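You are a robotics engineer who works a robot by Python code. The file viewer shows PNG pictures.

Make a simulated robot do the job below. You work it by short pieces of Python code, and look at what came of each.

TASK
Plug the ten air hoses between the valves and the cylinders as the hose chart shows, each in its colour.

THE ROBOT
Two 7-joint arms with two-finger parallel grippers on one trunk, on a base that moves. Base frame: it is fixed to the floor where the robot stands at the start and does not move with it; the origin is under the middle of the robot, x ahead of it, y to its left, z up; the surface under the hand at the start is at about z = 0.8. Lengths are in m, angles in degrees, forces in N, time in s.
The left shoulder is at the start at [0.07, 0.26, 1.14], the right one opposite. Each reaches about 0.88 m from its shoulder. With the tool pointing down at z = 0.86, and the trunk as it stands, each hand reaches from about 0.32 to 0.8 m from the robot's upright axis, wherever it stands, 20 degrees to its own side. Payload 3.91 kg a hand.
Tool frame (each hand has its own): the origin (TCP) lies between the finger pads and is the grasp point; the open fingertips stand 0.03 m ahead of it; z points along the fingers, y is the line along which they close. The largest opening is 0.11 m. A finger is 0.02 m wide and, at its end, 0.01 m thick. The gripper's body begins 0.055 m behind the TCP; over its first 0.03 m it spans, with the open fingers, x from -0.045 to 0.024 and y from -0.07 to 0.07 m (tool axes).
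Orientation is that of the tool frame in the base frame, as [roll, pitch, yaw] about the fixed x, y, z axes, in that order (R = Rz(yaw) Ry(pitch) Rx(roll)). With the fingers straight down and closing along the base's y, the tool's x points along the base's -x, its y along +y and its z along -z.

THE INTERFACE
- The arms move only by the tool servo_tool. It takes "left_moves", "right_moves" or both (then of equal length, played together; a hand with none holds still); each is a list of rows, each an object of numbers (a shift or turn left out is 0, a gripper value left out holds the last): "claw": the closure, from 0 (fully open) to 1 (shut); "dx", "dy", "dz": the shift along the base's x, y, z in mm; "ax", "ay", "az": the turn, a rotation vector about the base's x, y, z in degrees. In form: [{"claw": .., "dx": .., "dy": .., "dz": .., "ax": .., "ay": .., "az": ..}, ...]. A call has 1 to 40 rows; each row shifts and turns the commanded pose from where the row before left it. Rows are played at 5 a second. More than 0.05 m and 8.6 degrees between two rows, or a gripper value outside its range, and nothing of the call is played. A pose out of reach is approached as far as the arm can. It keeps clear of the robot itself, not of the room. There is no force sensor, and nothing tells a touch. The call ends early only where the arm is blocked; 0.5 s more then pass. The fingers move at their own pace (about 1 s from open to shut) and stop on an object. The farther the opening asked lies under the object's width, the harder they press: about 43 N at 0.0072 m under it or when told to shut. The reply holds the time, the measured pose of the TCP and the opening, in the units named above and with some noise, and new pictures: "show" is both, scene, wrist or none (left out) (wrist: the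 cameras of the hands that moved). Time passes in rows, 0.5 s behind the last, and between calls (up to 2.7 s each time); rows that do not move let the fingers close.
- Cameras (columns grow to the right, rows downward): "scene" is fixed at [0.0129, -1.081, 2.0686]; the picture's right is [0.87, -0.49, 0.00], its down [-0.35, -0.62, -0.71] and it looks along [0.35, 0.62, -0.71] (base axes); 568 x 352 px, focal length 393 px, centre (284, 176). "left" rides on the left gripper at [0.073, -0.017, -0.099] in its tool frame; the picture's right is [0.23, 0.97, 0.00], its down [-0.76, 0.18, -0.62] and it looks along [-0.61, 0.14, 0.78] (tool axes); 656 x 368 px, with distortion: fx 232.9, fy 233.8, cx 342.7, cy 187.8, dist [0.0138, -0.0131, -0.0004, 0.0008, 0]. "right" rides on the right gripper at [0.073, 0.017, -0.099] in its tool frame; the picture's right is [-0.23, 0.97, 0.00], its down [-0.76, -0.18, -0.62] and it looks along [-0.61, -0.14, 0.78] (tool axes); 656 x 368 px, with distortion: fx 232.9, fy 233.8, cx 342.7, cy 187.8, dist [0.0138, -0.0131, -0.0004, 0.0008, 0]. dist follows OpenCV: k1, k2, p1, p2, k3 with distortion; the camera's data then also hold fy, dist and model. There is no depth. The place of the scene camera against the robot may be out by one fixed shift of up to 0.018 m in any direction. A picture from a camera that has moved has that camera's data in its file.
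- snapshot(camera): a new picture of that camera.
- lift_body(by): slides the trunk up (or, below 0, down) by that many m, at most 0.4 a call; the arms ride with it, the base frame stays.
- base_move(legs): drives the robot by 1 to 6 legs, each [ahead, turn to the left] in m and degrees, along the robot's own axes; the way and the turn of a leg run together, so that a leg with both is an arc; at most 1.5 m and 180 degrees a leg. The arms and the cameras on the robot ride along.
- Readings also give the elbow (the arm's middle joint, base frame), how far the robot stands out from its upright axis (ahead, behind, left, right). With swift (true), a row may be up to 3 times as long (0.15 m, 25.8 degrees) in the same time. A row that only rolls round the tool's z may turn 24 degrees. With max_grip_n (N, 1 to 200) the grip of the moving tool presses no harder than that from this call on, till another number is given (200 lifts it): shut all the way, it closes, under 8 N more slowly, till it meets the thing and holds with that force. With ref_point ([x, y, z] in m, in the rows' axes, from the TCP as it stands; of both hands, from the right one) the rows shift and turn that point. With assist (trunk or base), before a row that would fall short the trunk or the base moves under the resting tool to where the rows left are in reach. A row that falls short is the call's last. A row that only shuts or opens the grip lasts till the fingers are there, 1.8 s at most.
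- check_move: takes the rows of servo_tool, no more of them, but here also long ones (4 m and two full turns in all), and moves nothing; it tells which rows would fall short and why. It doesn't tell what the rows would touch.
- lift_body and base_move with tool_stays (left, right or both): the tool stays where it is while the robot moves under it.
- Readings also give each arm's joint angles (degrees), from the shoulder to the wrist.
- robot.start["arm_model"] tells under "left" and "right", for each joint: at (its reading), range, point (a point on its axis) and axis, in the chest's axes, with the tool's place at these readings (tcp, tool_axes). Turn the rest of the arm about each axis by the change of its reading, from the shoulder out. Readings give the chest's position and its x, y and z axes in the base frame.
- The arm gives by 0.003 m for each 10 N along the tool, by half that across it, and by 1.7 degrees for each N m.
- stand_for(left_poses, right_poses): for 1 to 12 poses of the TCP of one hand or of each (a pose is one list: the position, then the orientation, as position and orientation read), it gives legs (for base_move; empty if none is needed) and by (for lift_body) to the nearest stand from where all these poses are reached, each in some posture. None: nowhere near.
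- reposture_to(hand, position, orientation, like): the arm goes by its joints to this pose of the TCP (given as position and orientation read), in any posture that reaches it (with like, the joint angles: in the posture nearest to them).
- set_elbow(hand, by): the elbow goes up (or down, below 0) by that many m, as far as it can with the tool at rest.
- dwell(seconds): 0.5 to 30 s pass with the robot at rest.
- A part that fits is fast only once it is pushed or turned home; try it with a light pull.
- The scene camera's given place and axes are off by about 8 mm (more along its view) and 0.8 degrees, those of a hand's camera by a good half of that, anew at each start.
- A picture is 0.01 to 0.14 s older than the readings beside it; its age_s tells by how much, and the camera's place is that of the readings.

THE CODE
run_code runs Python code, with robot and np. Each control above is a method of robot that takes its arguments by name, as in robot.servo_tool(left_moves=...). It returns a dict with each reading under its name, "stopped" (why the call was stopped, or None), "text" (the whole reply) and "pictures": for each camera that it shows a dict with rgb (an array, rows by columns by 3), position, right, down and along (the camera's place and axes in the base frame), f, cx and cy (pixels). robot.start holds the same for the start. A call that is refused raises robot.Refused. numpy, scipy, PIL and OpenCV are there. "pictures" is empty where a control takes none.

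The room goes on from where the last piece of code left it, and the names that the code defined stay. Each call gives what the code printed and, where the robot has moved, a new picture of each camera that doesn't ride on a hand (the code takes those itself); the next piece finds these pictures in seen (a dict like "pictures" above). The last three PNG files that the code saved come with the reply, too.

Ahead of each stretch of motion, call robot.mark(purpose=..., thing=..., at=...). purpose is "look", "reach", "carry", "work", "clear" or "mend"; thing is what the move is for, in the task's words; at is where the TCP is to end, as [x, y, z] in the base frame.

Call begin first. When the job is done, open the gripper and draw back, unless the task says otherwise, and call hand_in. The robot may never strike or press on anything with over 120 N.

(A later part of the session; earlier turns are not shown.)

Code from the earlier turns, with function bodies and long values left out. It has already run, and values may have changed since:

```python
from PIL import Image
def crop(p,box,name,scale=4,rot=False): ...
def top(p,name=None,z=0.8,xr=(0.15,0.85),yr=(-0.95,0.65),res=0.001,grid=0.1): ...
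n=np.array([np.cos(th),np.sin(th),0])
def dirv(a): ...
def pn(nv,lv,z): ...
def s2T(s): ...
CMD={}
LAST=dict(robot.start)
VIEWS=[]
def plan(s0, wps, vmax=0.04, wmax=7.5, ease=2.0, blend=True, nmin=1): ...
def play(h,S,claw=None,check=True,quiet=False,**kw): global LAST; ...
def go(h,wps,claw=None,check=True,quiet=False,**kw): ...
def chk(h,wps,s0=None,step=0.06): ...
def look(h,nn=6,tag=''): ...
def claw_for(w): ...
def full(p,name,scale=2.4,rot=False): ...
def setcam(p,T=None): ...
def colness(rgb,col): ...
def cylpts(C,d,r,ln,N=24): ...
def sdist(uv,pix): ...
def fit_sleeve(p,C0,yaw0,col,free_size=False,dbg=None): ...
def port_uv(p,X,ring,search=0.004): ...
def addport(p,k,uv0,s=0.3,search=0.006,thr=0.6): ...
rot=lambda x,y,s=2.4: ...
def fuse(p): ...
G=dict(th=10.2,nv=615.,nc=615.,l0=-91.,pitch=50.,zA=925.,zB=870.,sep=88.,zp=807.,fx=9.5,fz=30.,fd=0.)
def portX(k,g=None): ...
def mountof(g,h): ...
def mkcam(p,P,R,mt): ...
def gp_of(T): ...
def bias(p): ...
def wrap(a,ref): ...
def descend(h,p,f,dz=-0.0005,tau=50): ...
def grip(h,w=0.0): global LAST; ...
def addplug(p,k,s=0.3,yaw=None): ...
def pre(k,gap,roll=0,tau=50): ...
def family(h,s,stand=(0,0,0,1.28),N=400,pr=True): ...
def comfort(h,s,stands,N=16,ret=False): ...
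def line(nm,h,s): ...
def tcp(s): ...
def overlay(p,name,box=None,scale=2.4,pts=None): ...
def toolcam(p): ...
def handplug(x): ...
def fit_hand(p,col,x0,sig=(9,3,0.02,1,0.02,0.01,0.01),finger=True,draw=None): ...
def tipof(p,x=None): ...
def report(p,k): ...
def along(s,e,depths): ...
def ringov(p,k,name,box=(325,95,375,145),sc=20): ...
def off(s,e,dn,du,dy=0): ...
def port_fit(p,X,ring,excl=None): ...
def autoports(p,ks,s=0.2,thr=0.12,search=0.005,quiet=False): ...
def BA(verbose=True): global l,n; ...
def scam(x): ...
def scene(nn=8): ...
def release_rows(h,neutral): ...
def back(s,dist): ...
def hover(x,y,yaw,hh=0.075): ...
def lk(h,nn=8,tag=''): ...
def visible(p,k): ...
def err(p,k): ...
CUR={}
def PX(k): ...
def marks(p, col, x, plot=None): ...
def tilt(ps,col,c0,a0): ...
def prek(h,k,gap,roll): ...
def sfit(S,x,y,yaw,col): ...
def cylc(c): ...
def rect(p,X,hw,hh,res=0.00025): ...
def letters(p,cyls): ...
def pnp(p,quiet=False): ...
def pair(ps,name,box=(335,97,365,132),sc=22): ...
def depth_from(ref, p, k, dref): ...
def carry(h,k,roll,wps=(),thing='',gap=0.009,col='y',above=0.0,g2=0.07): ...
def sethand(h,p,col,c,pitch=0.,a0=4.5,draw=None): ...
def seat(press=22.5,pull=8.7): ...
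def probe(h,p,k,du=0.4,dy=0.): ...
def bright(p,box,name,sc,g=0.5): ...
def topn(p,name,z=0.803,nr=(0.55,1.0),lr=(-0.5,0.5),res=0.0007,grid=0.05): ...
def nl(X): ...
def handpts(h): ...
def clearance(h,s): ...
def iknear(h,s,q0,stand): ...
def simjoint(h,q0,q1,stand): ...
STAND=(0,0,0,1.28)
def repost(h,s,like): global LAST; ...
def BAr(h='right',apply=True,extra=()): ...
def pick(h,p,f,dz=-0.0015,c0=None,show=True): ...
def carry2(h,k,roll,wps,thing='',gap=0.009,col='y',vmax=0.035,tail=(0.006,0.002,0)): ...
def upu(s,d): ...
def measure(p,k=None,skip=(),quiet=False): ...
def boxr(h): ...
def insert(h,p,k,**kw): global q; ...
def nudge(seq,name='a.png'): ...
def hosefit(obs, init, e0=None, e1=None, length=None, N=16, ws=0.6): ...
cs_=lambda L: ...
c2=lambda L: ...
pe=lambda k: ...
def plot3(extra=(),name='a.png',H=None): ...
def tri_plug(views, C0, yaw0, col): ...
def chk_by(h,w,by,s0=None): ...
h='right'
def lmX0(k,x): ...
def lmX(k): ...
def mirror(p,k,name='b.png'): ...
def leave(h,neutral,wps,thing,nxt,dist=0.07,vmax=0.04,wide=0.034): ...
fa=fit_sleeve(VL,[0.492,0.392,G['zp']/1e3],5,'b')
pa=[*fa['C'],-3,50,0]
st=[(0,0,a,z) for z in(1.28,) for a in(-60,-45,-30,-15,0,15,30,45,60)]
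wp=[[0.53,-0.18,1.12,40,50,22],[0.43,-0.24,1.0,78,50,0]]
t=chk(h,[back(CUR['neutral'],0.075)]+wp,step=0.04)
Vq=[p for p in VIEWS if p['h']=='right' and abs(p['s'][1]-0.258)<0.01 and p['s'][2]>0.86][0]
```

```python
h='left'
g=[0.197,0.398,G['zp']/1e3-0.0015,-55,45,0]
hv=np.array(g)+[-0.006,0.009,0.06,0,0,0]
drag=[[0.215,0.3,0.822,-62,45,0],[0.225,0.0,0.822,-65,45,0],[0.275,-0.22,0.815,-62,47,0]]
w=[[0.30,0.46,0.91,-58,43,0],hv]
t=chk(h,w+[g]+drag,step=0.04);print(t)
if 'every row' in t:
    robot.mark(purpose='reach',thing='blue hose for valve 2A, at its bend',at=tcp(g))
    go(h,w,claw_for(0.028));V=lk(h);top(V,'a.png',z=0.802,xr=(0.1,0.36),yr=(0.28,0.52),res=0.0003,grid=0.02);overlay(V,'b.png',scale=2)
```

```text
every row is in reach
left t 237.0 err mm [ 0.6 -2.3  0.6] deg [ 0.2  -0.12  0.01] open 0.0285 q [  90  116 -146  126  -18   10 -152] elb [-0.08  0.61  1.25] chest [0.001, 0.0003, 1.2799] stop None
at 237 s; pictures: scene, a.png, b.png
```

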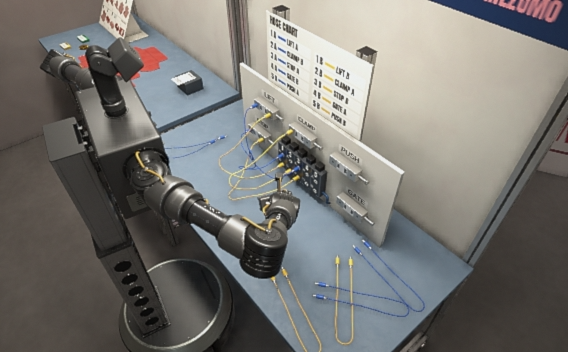

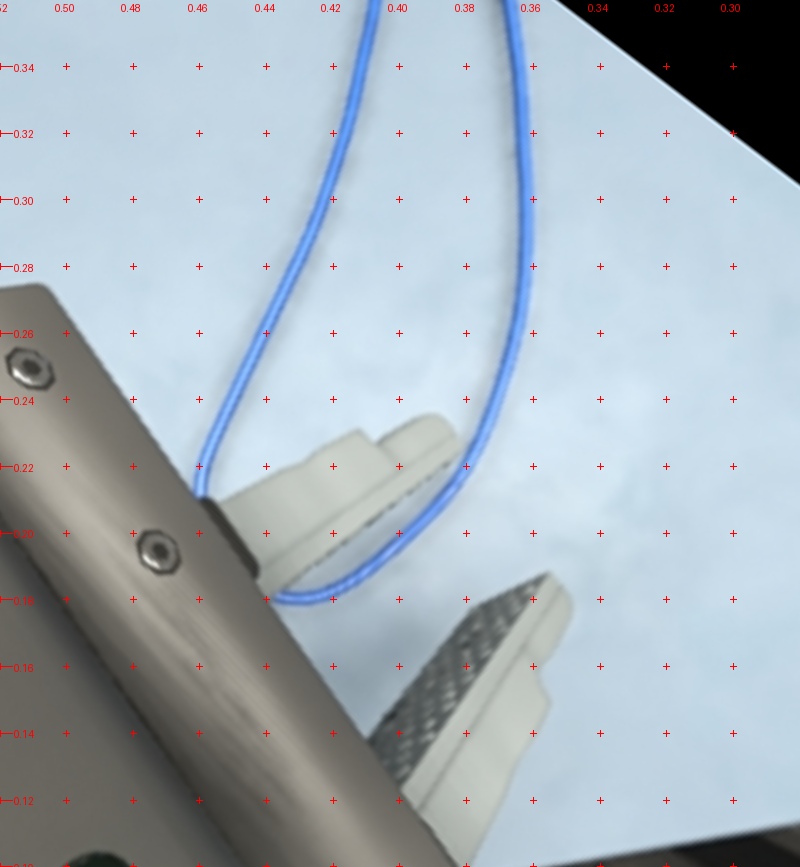

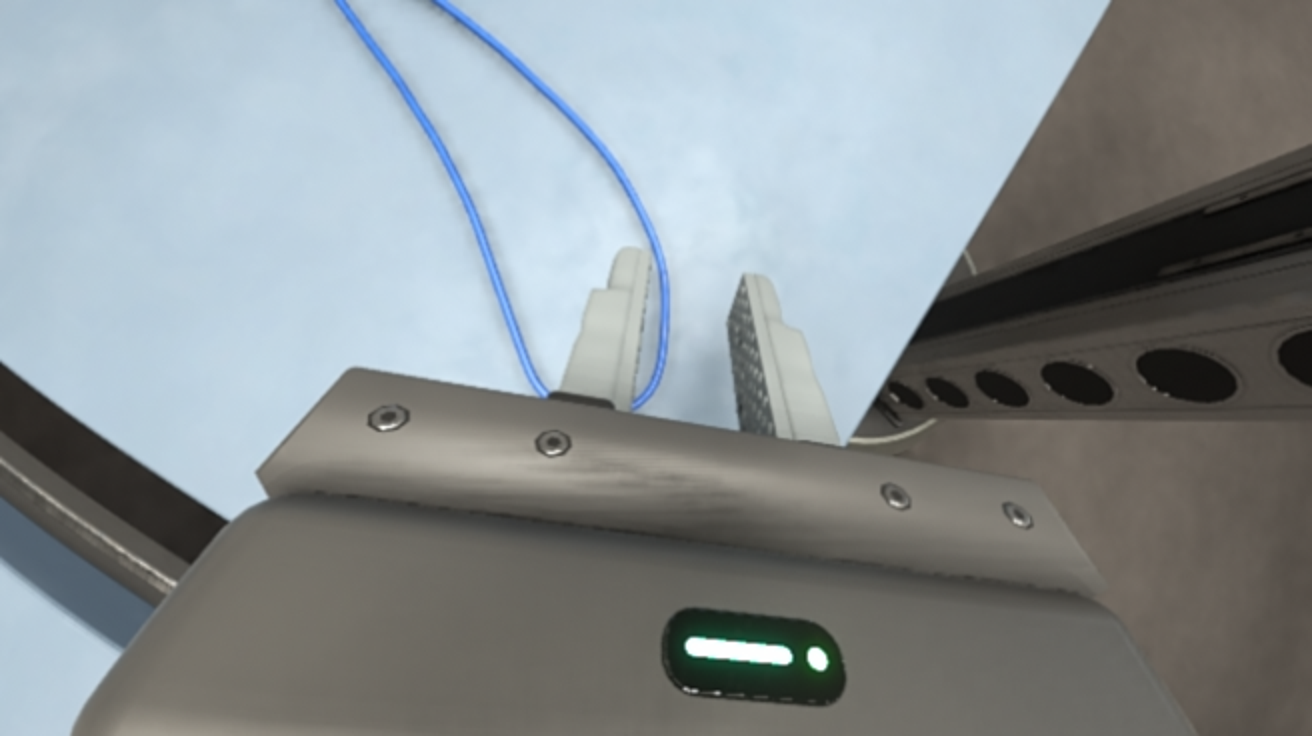

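```python
g=[0.1965,0.401,G['zp']/1e3-0.0018,-53,45,0]
go(h,[np.array(g)+[0,0,0.012,0,0,0],g],vmax=0.025);grip(h)
V=lk(h);crop(V,(300,70,400,200),'b.png',5)
if 0.001<LAST['left_opening']<0.006:
    robot.mark(purpose='carry',thing='blue hose for valve 2A, into the right arm\'s reach',at=tcp(drag[-1]))
    go(h,[np.array(g)+[0.002,-0.01,0.014,0,0,0]]+drag,vmax=0.035)
    VR=lk('right');overlay(VR,'a.png',scale=2);S0=scene();top(S0,'c.png',z=0.806,xr=(0.1,0.7),yr=(-0.5,0.5),res=0.0008,grid=0.05)
```

```text
left t 238.4 err mm [-2.7 -1.4  1.8] deg [-0.16 -0.12  0.  ] open 0.0284 q [  56   88 -148  118   28    8 -147] elb [0.08 0.64 1.24] chest [-0.0008, -0.0005, 1.2803] stop None
left t 239.2 err mm [-2.9  0.6  1.5] deg [-0.24 -0.18 -0.  ] open 0.0018 q [  56   88 -148  117   28    9 -147] elb [0.08 0.64 1.24] chest [-0.0003, -0.0003, 1.2801] stop None
left t 243.9 err mm [ 1.  -1.4 -1.2] deg [-0.12  0.01  0.03] open 0.0018 q [  30   -2  -99  101    6  -62 -138] elb [0.26 0.22 0.95] chest [0.0012, -0.0003, 1.28] stop None
at 244 s; pictures: scene, b.png, a.png, c.png
```

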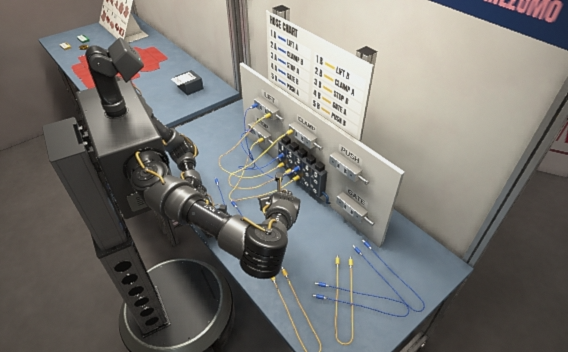

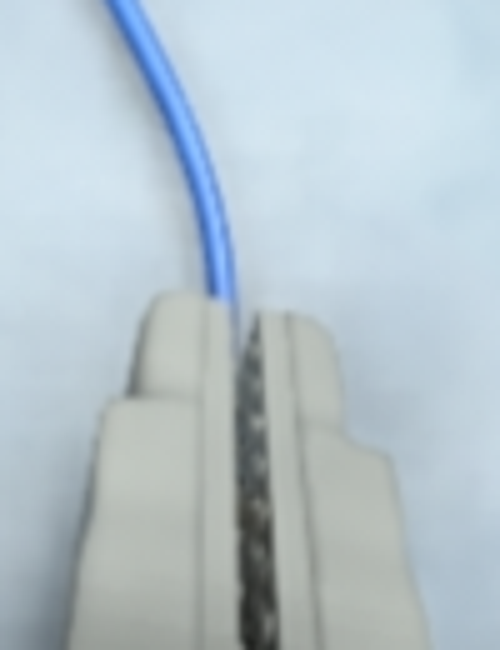

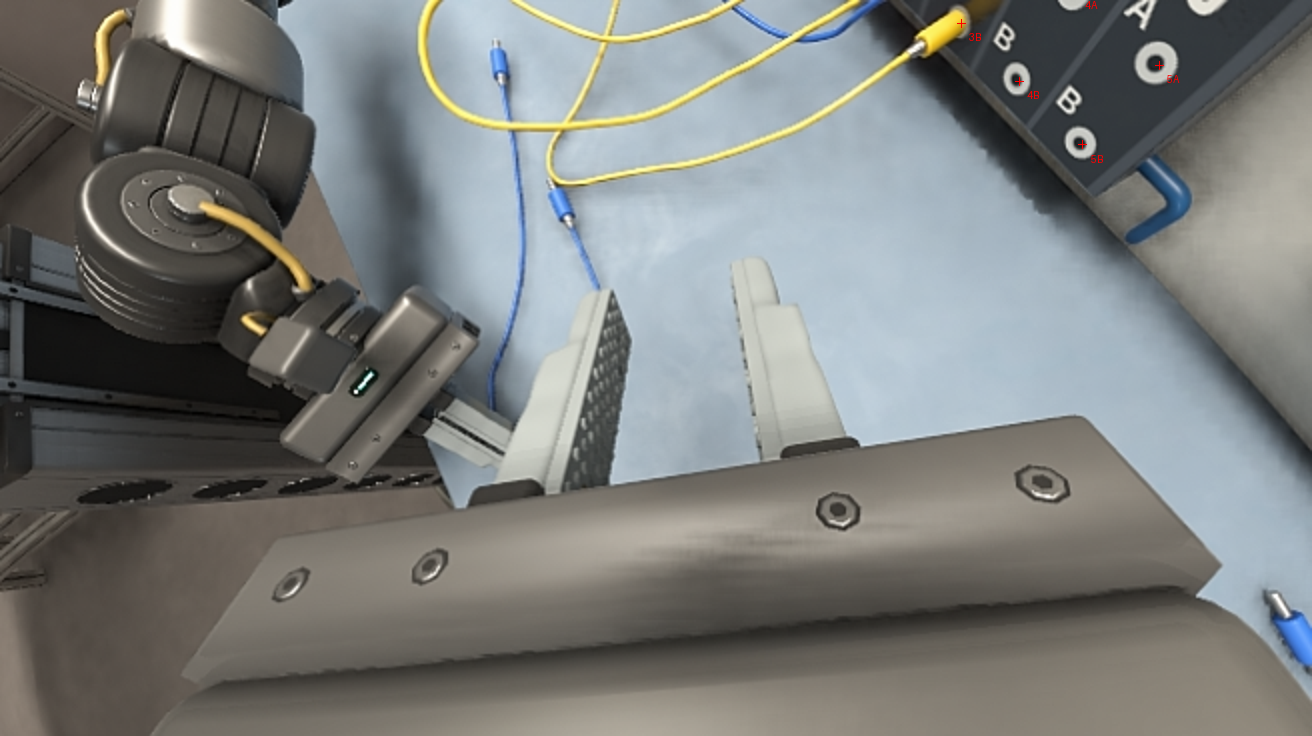

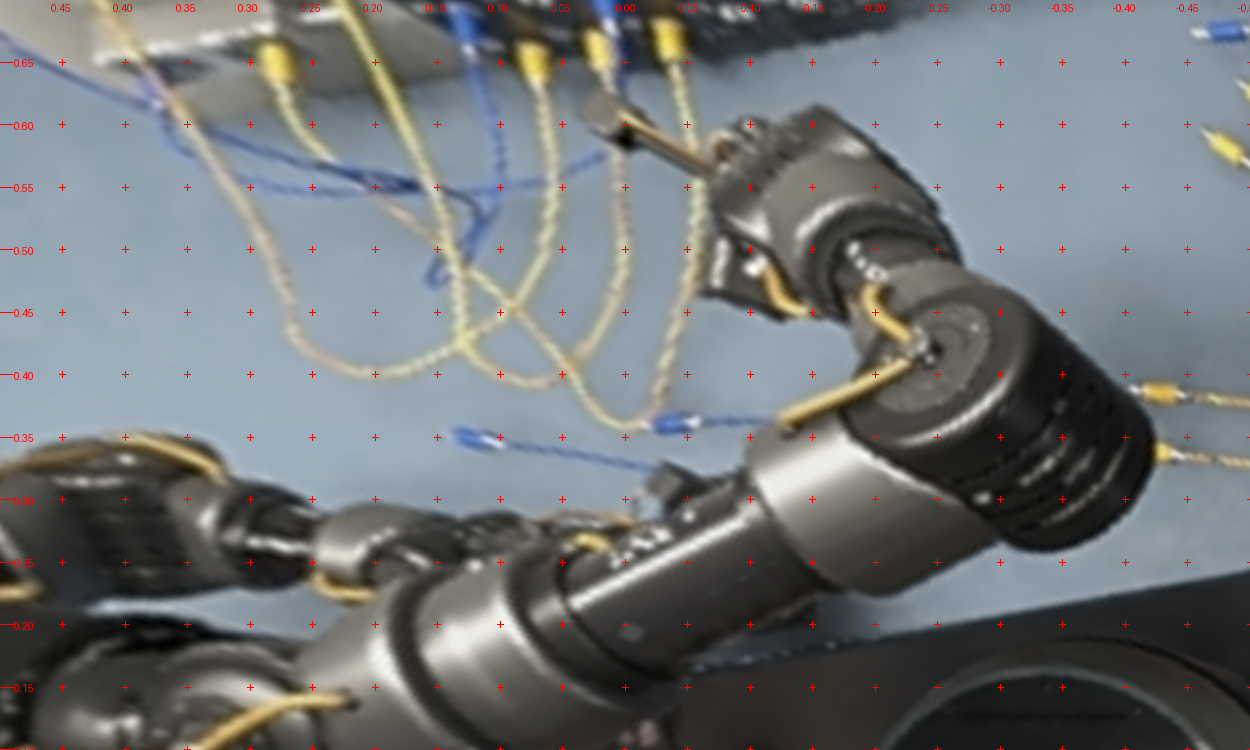

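```python
crop(S0,(190,85,350,225),'c.png',7)
H3={}
H3['Y4']=hosefit([(S0,cs_([(660,350),(610,392),(550,455),(490,505),(430,550),(370,590),(320,613),(285,635),(275,670),(288,705),(330,727),(400,728),(460,720),(520,695),(580,665)])),
 (VR,c2([(435,0),(423,40),(430,85),(460,113),(510,126),(580,126),(650,113),(720,80),(790,42),(850,3)]))],
 [pe('CLAMPA'),pn(0.48,-0.145,1.05),pn(0.38,-0.13,0.95),pn(0.34,-0.11,0.87),pn(0.42,-0.13,0.84),pn(0.5,-0.145,0.85),pe('2B')],(pe('CLAMPA'),-n),(pe('2B'),n),length=0.62,ws=1.5)
H3['Y3']=hosefit([(S0,cs_([(470,258),(430,305),(395,350),(350,405),(300,450),(240,485),(210,515),(208,555),(235,600),(290,630),(350,650),(410,654),(470,645),(530,622),(600,580)])),
 (VR,c2([(512,0),(545,22),(600,40),(650,37),(700,18),(735,0)]))],
 [pe('LIFTB'),pn(0.48,-0.01,1.05),pn(0.37,0.02,0.93),pn(0.37,0.0,0.85),pn(0.48,-0.08,0.84),pe('1B')],(pe('LIFTB'),-n),(pe('1B'),n),length=0.62,ws=1.5)
for k in H3: print(k);print(H3[k][::12].round(3))
f1=fit_sleeve(VR,[0.35,0.11,G['zp']/1e3],80,'b');f2=fit_sleeve(VR,[0.36,-0.036,G['zp']/1e3],90,'b');print(f1['C'],f1['yaw'],f2['C'],f2['yaw'])
def hoseclear(hh,s):
    P,R=s2T(s);out={}
    for k,X in H3.items():
        Y=(X-P)@R;sg=-1 if hh=='left' else 1
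        bx=lambda lo,hi:np.linalg.norm(np.maximum(np.maximum(np.array(lo)-Y,Y-np.array(hi)),0),axis=1)-np.maximum(0,np.minimum(Y-np.array(lo),np.array(hi)-Y).min(1))
        d=dict(f=bx([-0.01,-0.03,-0.055],[0.01,0.03,0.03]).min(),b=bx([-0.045,-0.06,-0.11],[0.026,0.06,-0.055]).min(),w=bx([-0.045,-0.045,-0.3],[0.045,0.045,-0.11]).min(),c=bx([0.03,sg*0.018-0.024,-0.14],[0.11,sg*0.018+0.024,-0.087]).min())
        out[k]={a:int(b*1e3) for a,b in d.items()}
    return out
for dd in(0,0.04,0.08,0.12,0.16):
    C=f1['C']-dirv(78)*dd;print(dd,C.round(3),hoseclear('right',[*C,78,50,0]),hoseclear('right',[*(f2['C']-dirv(88)*dd),88,50,0]))
```

```text
rms px 0.83 len 0.62
rms px 0.63 len 0.62
Y4
[[ 0.603 -0.043  1.089]
 [ 0.567 -0.053  1.082]
 [ 0.533 -0.062  1.069]
 [ 0.5   -0.067  1.053]
 [ 0.466 -0.068  1.037]
 [ 0.433 -0.065  1.02 ]
 [ 0.401 -0.059  1.001]
 [ 0.371 -0.051  0.979]
 [ 0.35  -0.042  0.95 ]
 [ 0.349 -0.033  0.915]
 [ 0.369 -0.026  0.885]
 [ 0.399 -0.023  0.863]
 [ 0.434 -0.026  0.85 ]
 [ 0.471 -0.03   0.848]
 [ 0.507 -0.035  0.854]
 [ 0.544 -0.039  0.862]
 [ 0.58  -0.041  0.868]]
Y3
[[0.578 0.094 1.089]
 [0.543 0.082 1.085]
 [0.51  0.068 1.074]
 [0.479 0.056 1.058]
 [0.447 0.051 1.038]
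 [0.418 0.056 1.016]
 [0.393 0.07  0.992]
 [0.376 0.089 0.964]
 [0.37  0.105 0.931]
 [0.374 0.112 0.895]
 [0.389 0.107 0.862]
 [0.413 0.091 0.839]
 [0.442 0.069 0.831]
 [0.472 0.047 0.835]
 [0.503 0.029 0.846]
 [0.536 0.016 0.858]
 [0.571 0.01  0.867]]
[0.3498 0.129  0.8063] 79.97203942553664 [ 0.3603 -0.0313  0.8063] 94.5066996834673
0 [0.35  0.129 0.806] {'Y4': {'f': 87, 'b': 16, 'w': -13, 'c': 60}, 'Y3': {'f': 22, 'b': 29, 'w': 47, 'c': -9}} {'Y4': {'f': 33, 'b': 45, 'w': 62, 'c': -2}, 'Y3': {'f': 101, 'b': 136, 'w': 180, 'c': 112}}
0.04 [0.341 0.09  0.806] {'Y4': {'f': 54, 'b': -5, 'w': -13, 'c': 21}, 'Y3': {'f': 40, 'b': 69, 'w': 83, 'c': 14}} {'Y4': {'f': 58, 'b': 84, 'w': 100, 'c': 34}, 'Y3': {'f': 134, 'b': 170, 'w': 217, 'c': 149}}
0.08 [0.333 0.051 0.806] {'Y4': {'f': 30, 'b': -12, 'w': -7, 'c': -9}, 'Y3': {'f': 62, 'b': 104, 'w': 118, 'c': 50}} {'Y4': {'f': 88, 'b': 123, 'w': 139, 'c': 72}, 'Y3': {'f': 168, 'b': 205, 'w': 249, 'c': 187}}
0.12 [0.325 0.012 0.806] {'Y4': {'f': 33, 'b': 13, 'w': 26, 'c': -8}, 'Y3': {'f': 93, 'b': 137, 'w': 154, 'c': 87}} {'Y4': {'f': 124, 'b': 161, 'w': 177, 'c': 110}, 'Y3': {'f': 203, 'b': 241, 'w': 283, 'c': 226}}
0.16 [ 0.317 -0.027  0.806] {'Y4': {'f': 55, 'b': 50, 'w': 65, 'c': 3}, 'Y3': {'f': 128, 'b': 171, 'w': 191, 'c': 125}} {'Y4': {'f': 162, 'b': 200, 'w': 215, 'c': 149}, 'Y3': {'f': 239, 'b': 277, 'w': 319, 'c': 265}}
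at 244 s; pictures: c.png
```

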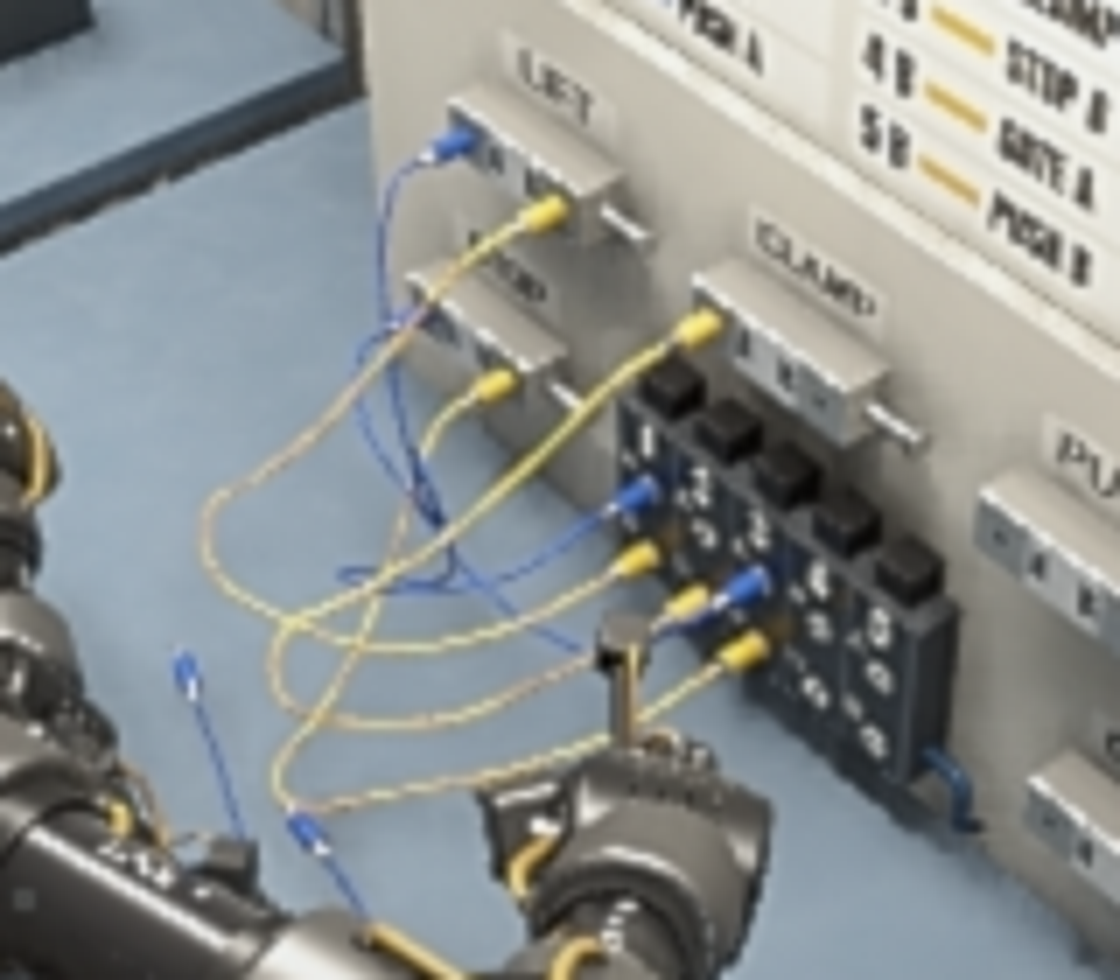

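```python
e_=[0.268,-0.262,0.809,-64,47,0]
park=[0.30,0.42,0.97,-45,40,0]
w=[[0.25,-0.22,0.875,-66,47,0],[0.225,0.05,0.90,-68,45,0],[0.25,0.28,0.92,-60,42,0],park]
t=chk(h,[e_]+w,step=0.04);print(t)
if 'every row' in t:
    robot.mark(purpose='carry',thing='blue hose for valve 2A, into the right arm\'s reach',at=tcp(e_))
    go(h,[e_],vmax=0.025)
    robot.mark(purpose='clear',thing='blue hose for valve 2A',at=tcp(park))
    play(h,np.array([e_]),[claw_for(0.028)],quiet=True)
    go(h,w,claw_for(0.028))
    VR=lk('right');overlay(VR,'a.png',scale=2);S0=scene();top(S0,'c.png',z=0.806,xr=(0.1,0.7),yr=(-0.5,0.5),res=0.0008,grid=0.05)
```

```text
left hand would fall short: row 9, 10, 11, 12, 13, 14, 15, 16, 17, 18, 19, 20 (row 9: joint 4 at its end (1 is at the shoulder); short by 0.006 m and 0.0 degrees; another posture of the arm reaches the last pose; with assist the robot looks for a place from which the rows are in reach)
at 244 s; pictures: scene
```

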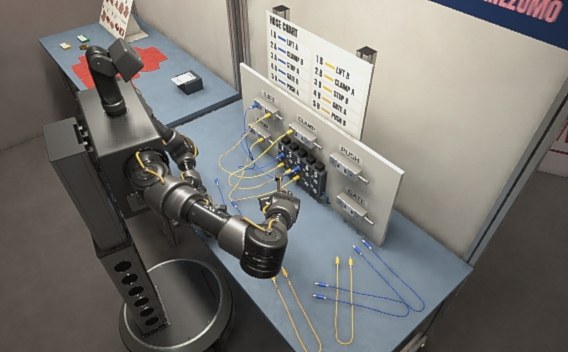

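```python
park=[0.38,0.44,0.94,-50,42,0]
w=[[0.25,-0.225,0.86,-68,48,0],[0.245,0.05,0.85,-78,52,0],[0.29,0.28,0.865,-72,48,0],park]
t=chk(h,[e_]+w,step=0.04);print(t,[hoseclear(h,a) for a in w[:3]])
if 'every row' in t:
    robot.mark(purpose='carry',thing='blue hose for valve 2A, into the right arm\'s reach',at=tcp(e_))
    go(h,[e_],vmax=0.025)
    robot.mark(purpose='clear',thing='blue hose for valve 2A',at=tcp(park))
    play(h,np.array([e_]),[claw_for(0.028)],quiet=True)
    go(h,w,claw_for(0.028))
    VR=lk('right');overlay(VR,'a.png',scale=2);S0=scene();top(S0,'c.png',z=0.806,xr=(0.1,0.7),yr=(-0.5,0.5),res=0.0008,grid=0.05)
```

```text
every row is in reach [{'Y4': {'f': 152, 'b': 101, 'w': 115, 'c': 131}, 'Y3': {'f': 277, 'b': 214, 'w': 194, 'c': 235}}, {'Y4': {'f': 114, 'b': 148, 'w': 189, 'c': 148}, 'Y3': {'f': 106, 'b': 75, 'w': 106, 'c': 98}}, {'Y4': {'f': 300, 'b': 354, 'w': 389, 'c': 340}, 'Y3': {'f': 172, 'b': 226, 'w': 264, 'c': 217}}]
left t 245.1 err mm [0.6 0.  0.7] deg [-0.15 -0.15  0.07] open 0.0018 q [  29   -7  -98   94    3  -60 -138] elb [0.25 0.18 0.96] chest [0.0015, -0.0004, 1.2799] stop None
left t 250.5 err mm [0.6 0.  0.7] deg [-0.2  -0.07 -0.07] open 0.0279 q [  41   96  -76  120  -21   10 -120] elb [0.07 0.64 1.29] chest [-0.0006, 0.0003, 1.281] stop None
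at 251 s; pictures: scene, a.png, c.png
```

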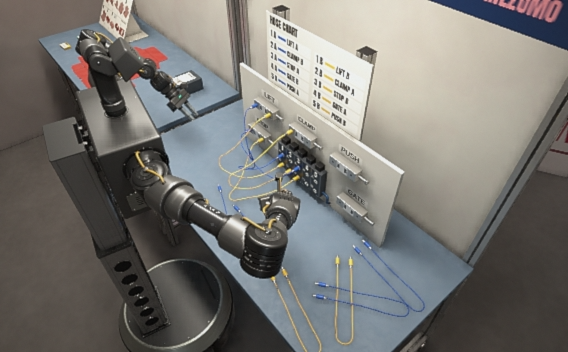

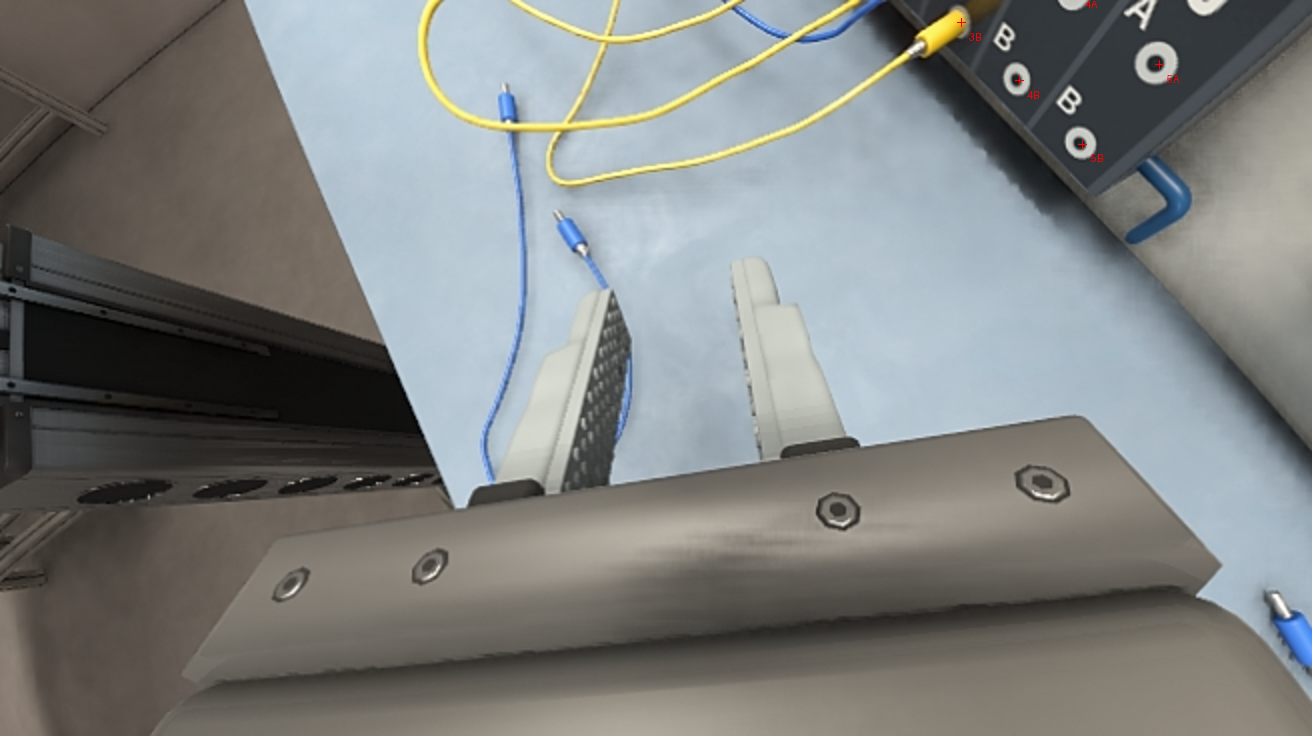

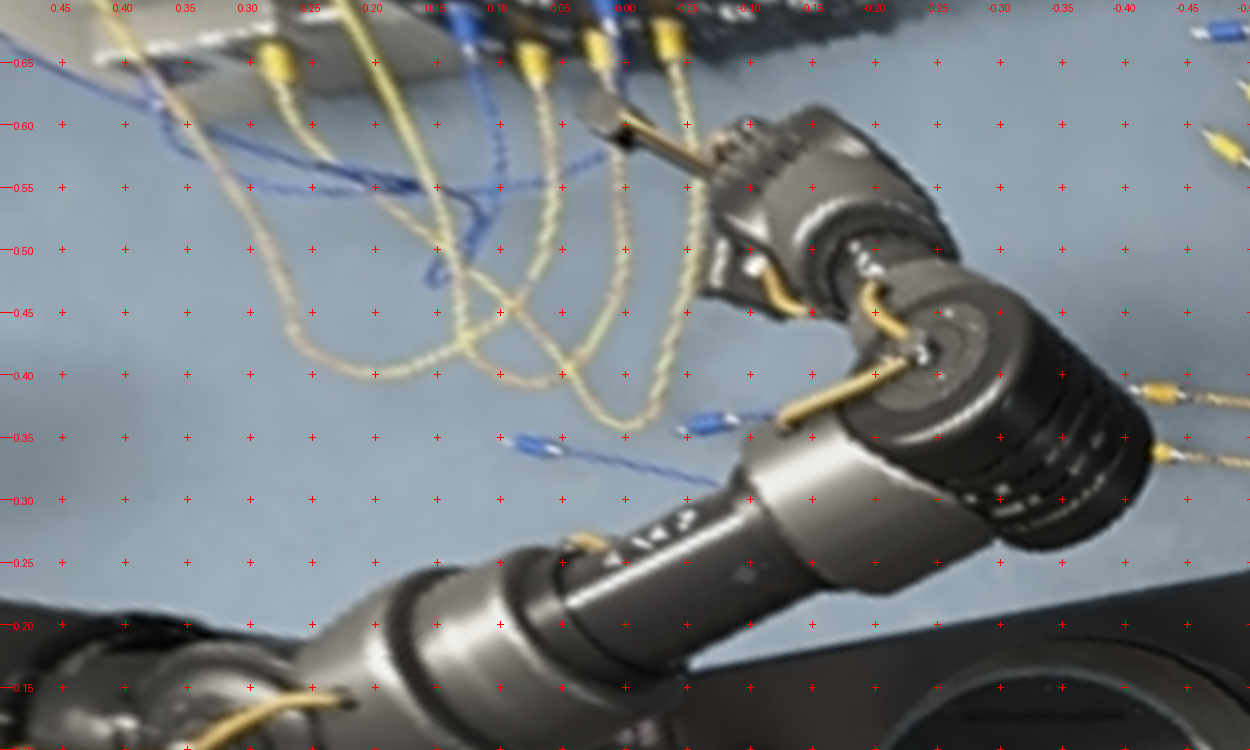

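```python
h='right'
f0=fit_sleeve(VR,[0.361,-0.06,G['zp']/1e3],100,'b');print(f0['C'],f0['yaw'])
hv=np.array(hover(f0['C'][0],f0['C'][1],f0['yaw'],0.06))
robot.mark(purpose='reach',thing='blue hose plug for valve 2A',at=tcp([*f0['C'],f0['yaw'],50,0]))
print(hoseclear(h,hv))
if go(h,[[0.375,-0.14,0.90,95,50,0],hv],claw_for(0.034)):
    V=lk(h);f=fit_sleeve(V,f0['C'],f0['yaw'],'b');f['col']='b';print(f);overlay(V,'b.png',scale=2)
    if f['rms']<0.13 and np.linalg.norm(f['C']-f0['C'])<0.006:
        Image.open('b.png').save('c.png');Va,Vb=pick(h,V,f)
```

```text
[ 0.3604 -0.0609  0.8063] 102.23442607433805
{'Y4': {'f': 33, 'b': 74, 'w': 76, 'c': 24}, 'Y3': {'f': 137, 'b': 176, 'w': 192, 'c': 133}}
right t 252.6 err mm [ 0.3 -1.7 -0.5] deg [-0.2  -0.04  0.17] open 0.0343 q [  77   40 -122  115  -15    5 -130] elb [ 0.36 -0.48  1.2 ] chest [-0.0005, 0.0002, 1.2808] stop None
{'C': array([ 0.3616, -0.0638,  0.8063]), 'yaw': np.float64(102.91008202531994), 'r': np.float64(0.006692356927438416), 'ln': np.float64(0.022869773990290377), 'uv': array([351.2538, 166.2283]), 'rms': np.float64(0.09272003998970492), 'col': 'b'}
right t 253.9 err mm [ 0.3 -0.2  1.3] deg [-0.08 -0.09 -0.09] open 0.0343 q [  69   36 -122  106  -12    7 -135] elb [ 0.37 -0.46  1.15] chest [-0.0007, 0.0004, 1.2809] stop None
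right t 254.7 err mm [-0.  -0.5  1.7] deg [0.31 0.01 0.11] open 0.0124 q [  69   36 -122  106  -12    7 -135] elb [ 0.37 -0.46  1.15] chest [-0.0011, 0.0005, 1.2809] stop None
from readings [ 4.12 -0.26 -0.21]
tilt [-0.31 -1.74] a [4.6 7. ]
hand [ 7.05  0.04 -0.19 -0.63 -1.02  6.93 23.73] 0.064
at 255 s; pictures: scene, c.png, a.png
```

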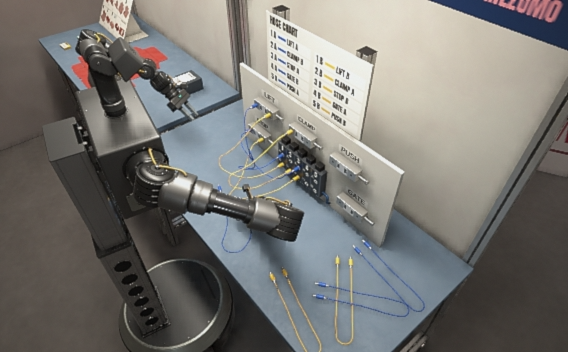

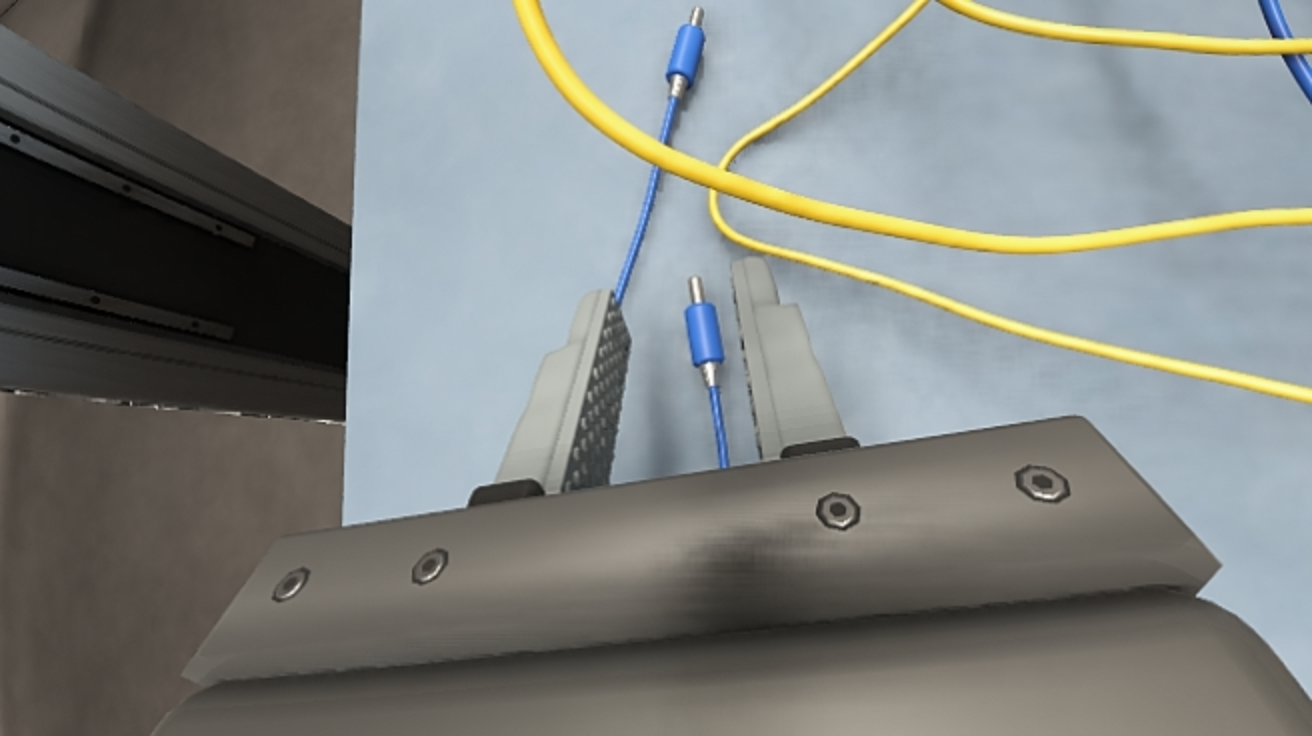

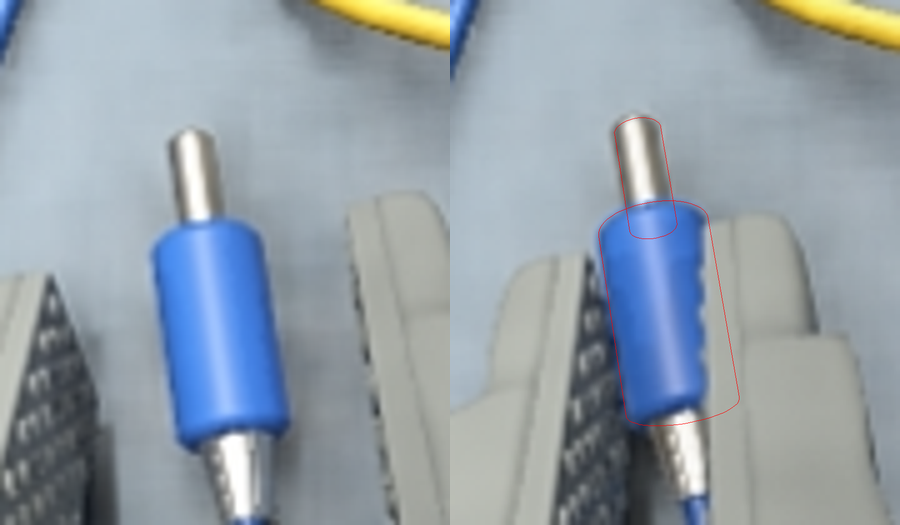

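```python
rl=40
w=[[0.375,-0.12,0.87,95,50,0],[0.47,-0.17,0.95,52,50,25],upu(prek(h,'2A',0.07,rl),0.07),upu(prek(h,'2A',0.028,rl),0.018)]
S=plan(CMD[h],w+[prek(h,'2A',-0.013,rl)]);print([min(hoseclear(h,a)['Y4'].values()) for a in S],hoseclear(h,S[-1]))
V2=carry2(h,'2A',rl,w,'blue hose plug to valve 2A',col='b');mirror(V2,'2A')
```

```text
[30, 36, 56, 73, 88, 95, 95, 93, 90, 86, 81, 76, 70, 48, 22, 7, 10, 21, 23] {'Y4': {'f': 40, 'b': 26, 'w': 23, 'c': 76}, 'Y3': {'f': 71, 'b': 108, 'w': 127, 'c': 178}}
right t 259.5 err mm [-0.4  0.4 -1. ] deg [0.06 0.02 0.12] open 0.0125 q [  68   33 -106  106    5  -40  -54] elb [ 0.38 -0.44  1.14] chest [0.0, -0.0002, 1.2803] stop None
121 ['2A[-1.2  2. ]q0.11r3.75', '4B[-3.6  4. ]q0.10r3.79']
   pnp e [ 0.79 -1.47  0.13 -0.06 -0.05  0.06] n 2 rms 0.37 sd_u 0.16
hand [ 6.77 -0.05 -0.19 -1.21 -1.02  6.94 24.08] 0.068
2A port-tip n 8.70 u -0.52 y -0.73 | axis l 1.19 z 0.87
at 259 s; pictures: scene, a.png, b.png
```

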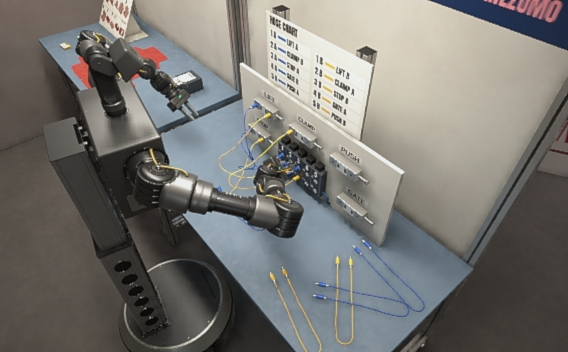

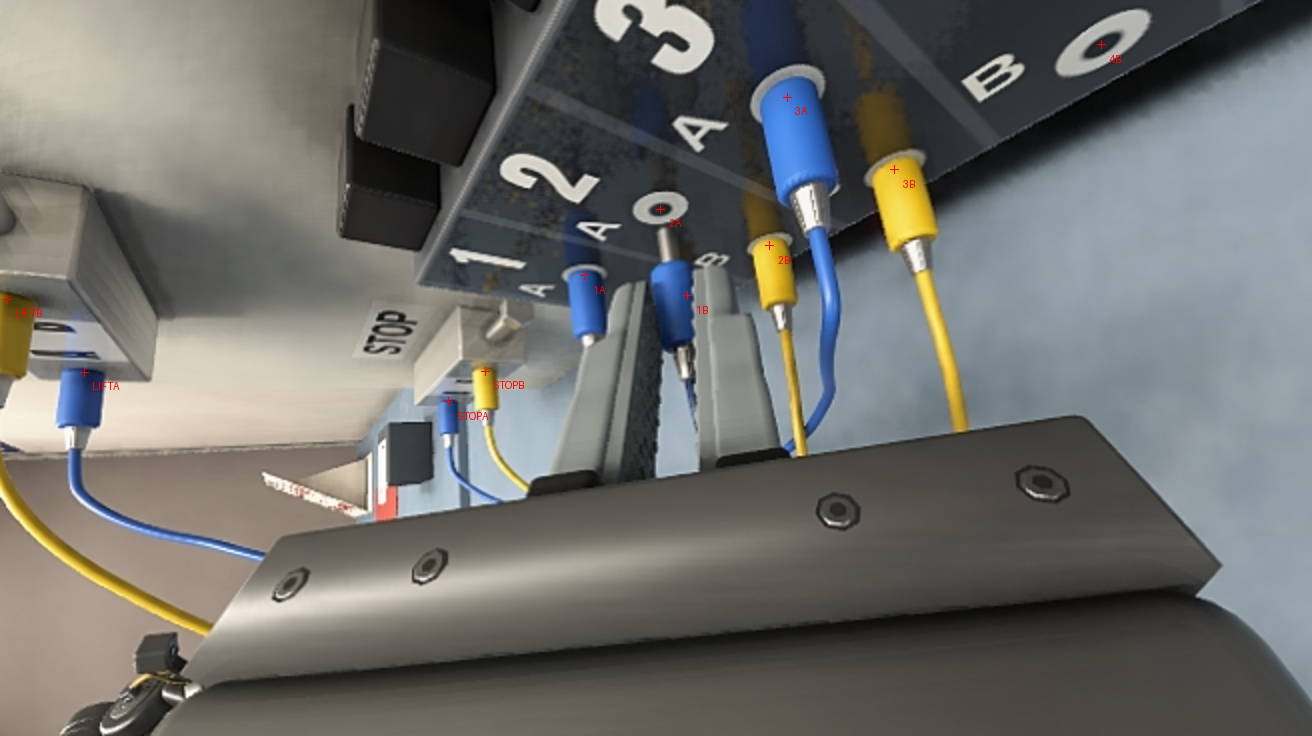

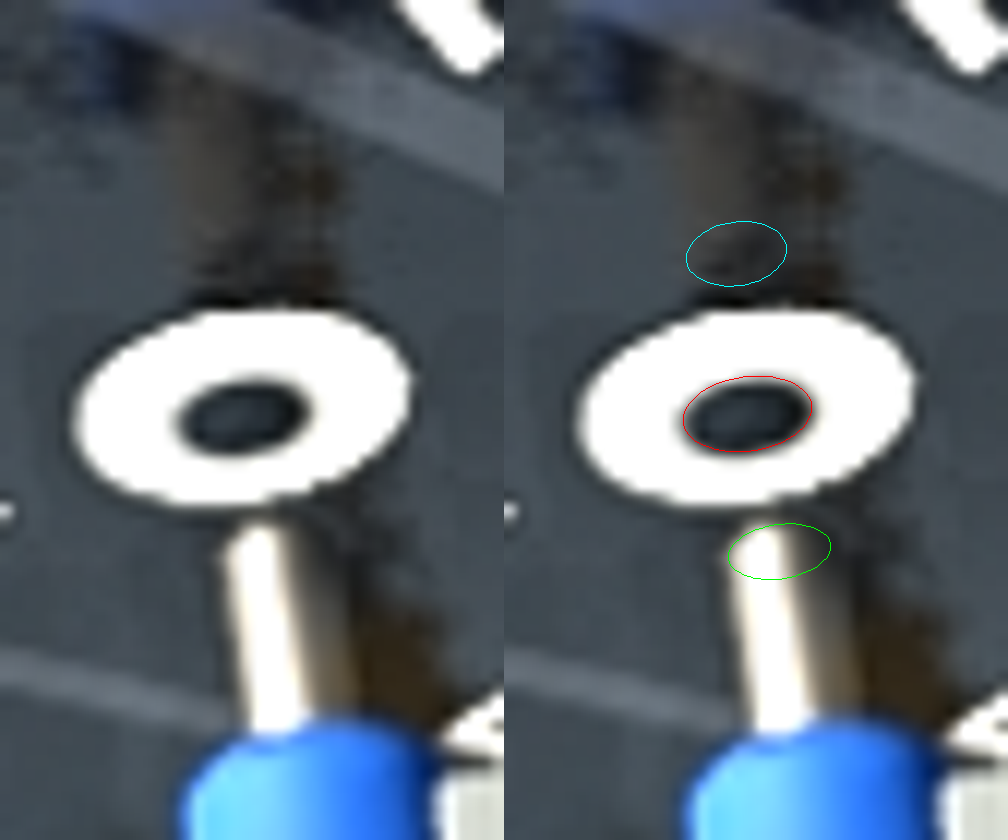

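```python
insert(h,V2,'2A',du=0.35)
S0=scene();top(S0,'a.png',z=0.806,xr=(0.1,0.7),yr=(-0.5,0.4),res=0.0008,grid=0.05)
```

```text
2A port-tip n 8.70 u -0.52 y -0.73 | axis l 1.19 z 0.87
right t 261.1 err mm [-2.   0.3 -1.4] deg [ 0.13 -0.02  0.18] open 0.0125 q [  68   32 -105  104    4  -38  -52] elb [ 0.38 -0.43  1.15] chest [-0.0008, 0.0005, 1.2791] stop None
   pnp e [ 0.26 -1.83  0.06 -0.02 -0.   -0.01] n 1 rms 0.07 sd_u 0.49
2A port-tip n -3.08 u -0.41 y -0.07 | axis l 1.06 z 0.83
   pnp e [-0.48 -1.   -0.24 -0.01  0.01 -0.02] n 1 rms 0.09 sd_u 0.52
2A port-tip n -12.75 u -0.70 y 0.55 | axis l 1.45 z 0.43
right t 263.3 err mm [5.4 0.6 0. ] deg [ 0.11 -0.23 -0.16] open 0.0124 q [  69   31 -106  102    4  -38  -51] elb [ 0.38 -0.43  1.15] chest [0.0027, 0.0009, 1.2802] stop None
   pnp e [-0.63 -0.49 -0.28 -0.    0.01 -0.02] n 1 rms 0.08 sd_u 0.53
2A port-tip n -12.97 u -0.55 y 0.27 | axis l 0.77 z 1.02
depth pressed 12.75 pulled 12.97 HOLDS
at 263 s; pictures: scene, c.png, a.png
```

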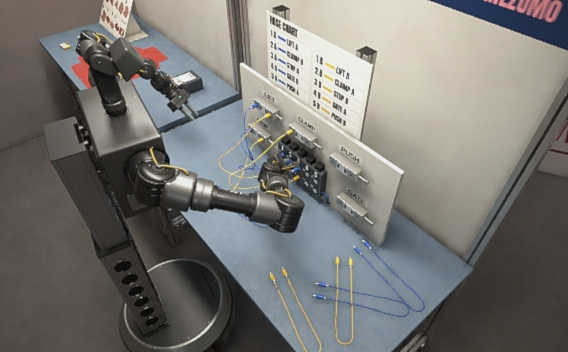

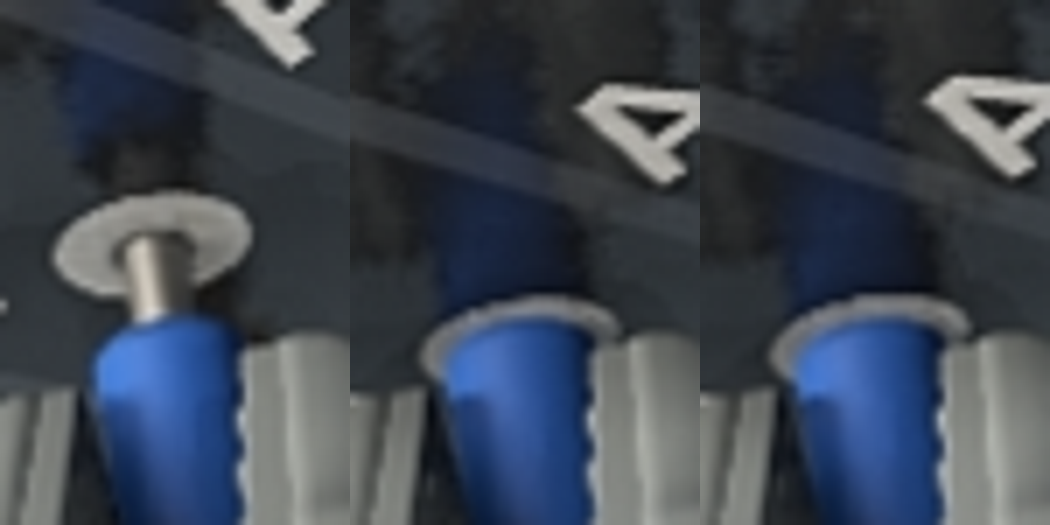

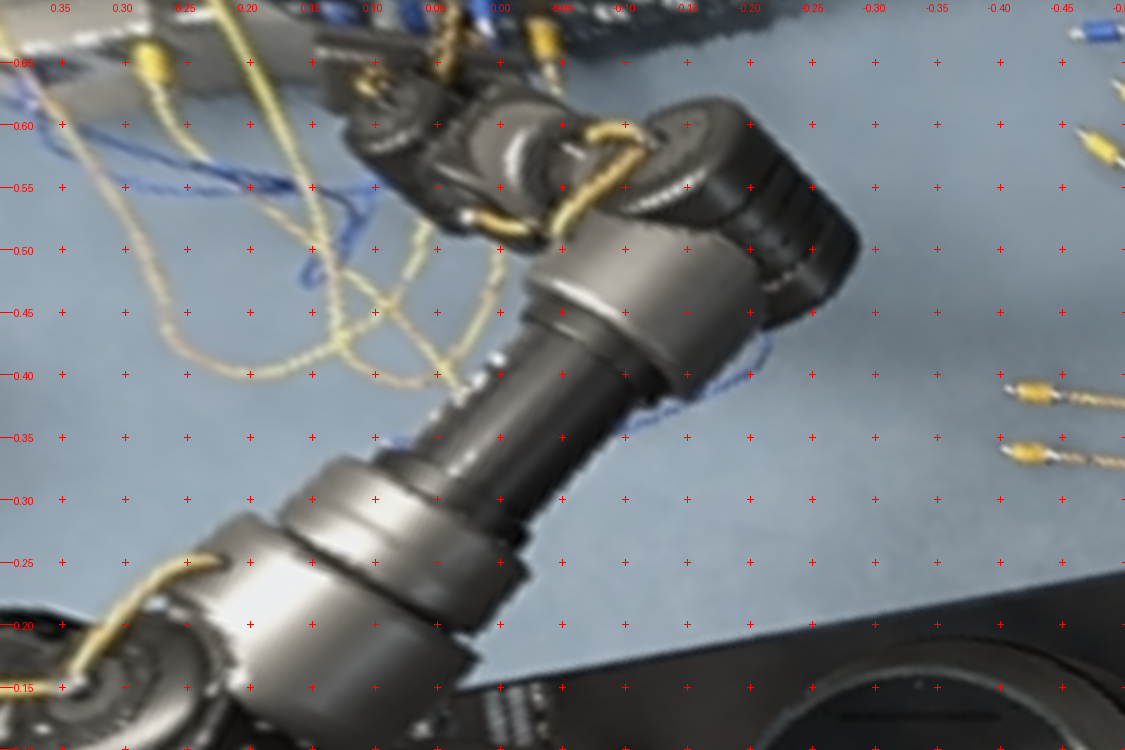

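```python
OPEN=0.027
hv=[0.298,0.005,0.862,84,50,0]
wp=[[0.46,-0.17,0.98,45,50,22],[0.315,-0.11,0.90,82,50,0],hv]
S=plan(CUR['neutral'],[back(CUR['neutral'],0.07)]+wp);print([min(hoseclear(h,a)['Y4'].values()) for a in S])
t=chk(h,[back(CUR['neutral'],0.07)]+wp+[[0.343,0.075,0.806,86,50,0]],step=0.04);print(t)
if 'every row' in t:
    leave(h,CUR['neutral'],wp,'blue hose plug in valve 2A',('reach','blue hose plug for CLAMP B',[0.343,0.07,0.806,86,50,0]),dist=0.07)
    V=lk(h);f=fit_sleeve(V,[0.343,0.075,G['zp']/1e3],86,'b');f['col']='b';print(f);overlay(V,'a.png',scale=2)
```

```text
[20, 9, 17, 33, 61, 65, 67, 69, 71, 70, 67, 63, 54, 31, 23, 10, 2]
every row is in reach
right t 268.0 err mm [ 2.8 -0.2  0. ] deg [-0.09  0.14 -0.05] open 0.0344 q [  62   32 -117  128   -6  -32 -123] elb [ 0.36 -0.44  1.11] chest [0.0007, -0.0004, 1.2809] stop None
{'C': array([0.3438, 0.074 , 0.8063]), 'yaw': np.float64(81.56226256216695), 'r': np.float64(0.0066783927079381725), 'ln': np.float64(0.019745299818352026), 'uv': array([379.6378,  93.7413]), 'rms': np.float64(0.13920180424593703), 'col': 'b'}
at 268 s; pictures: scene, a.png
```

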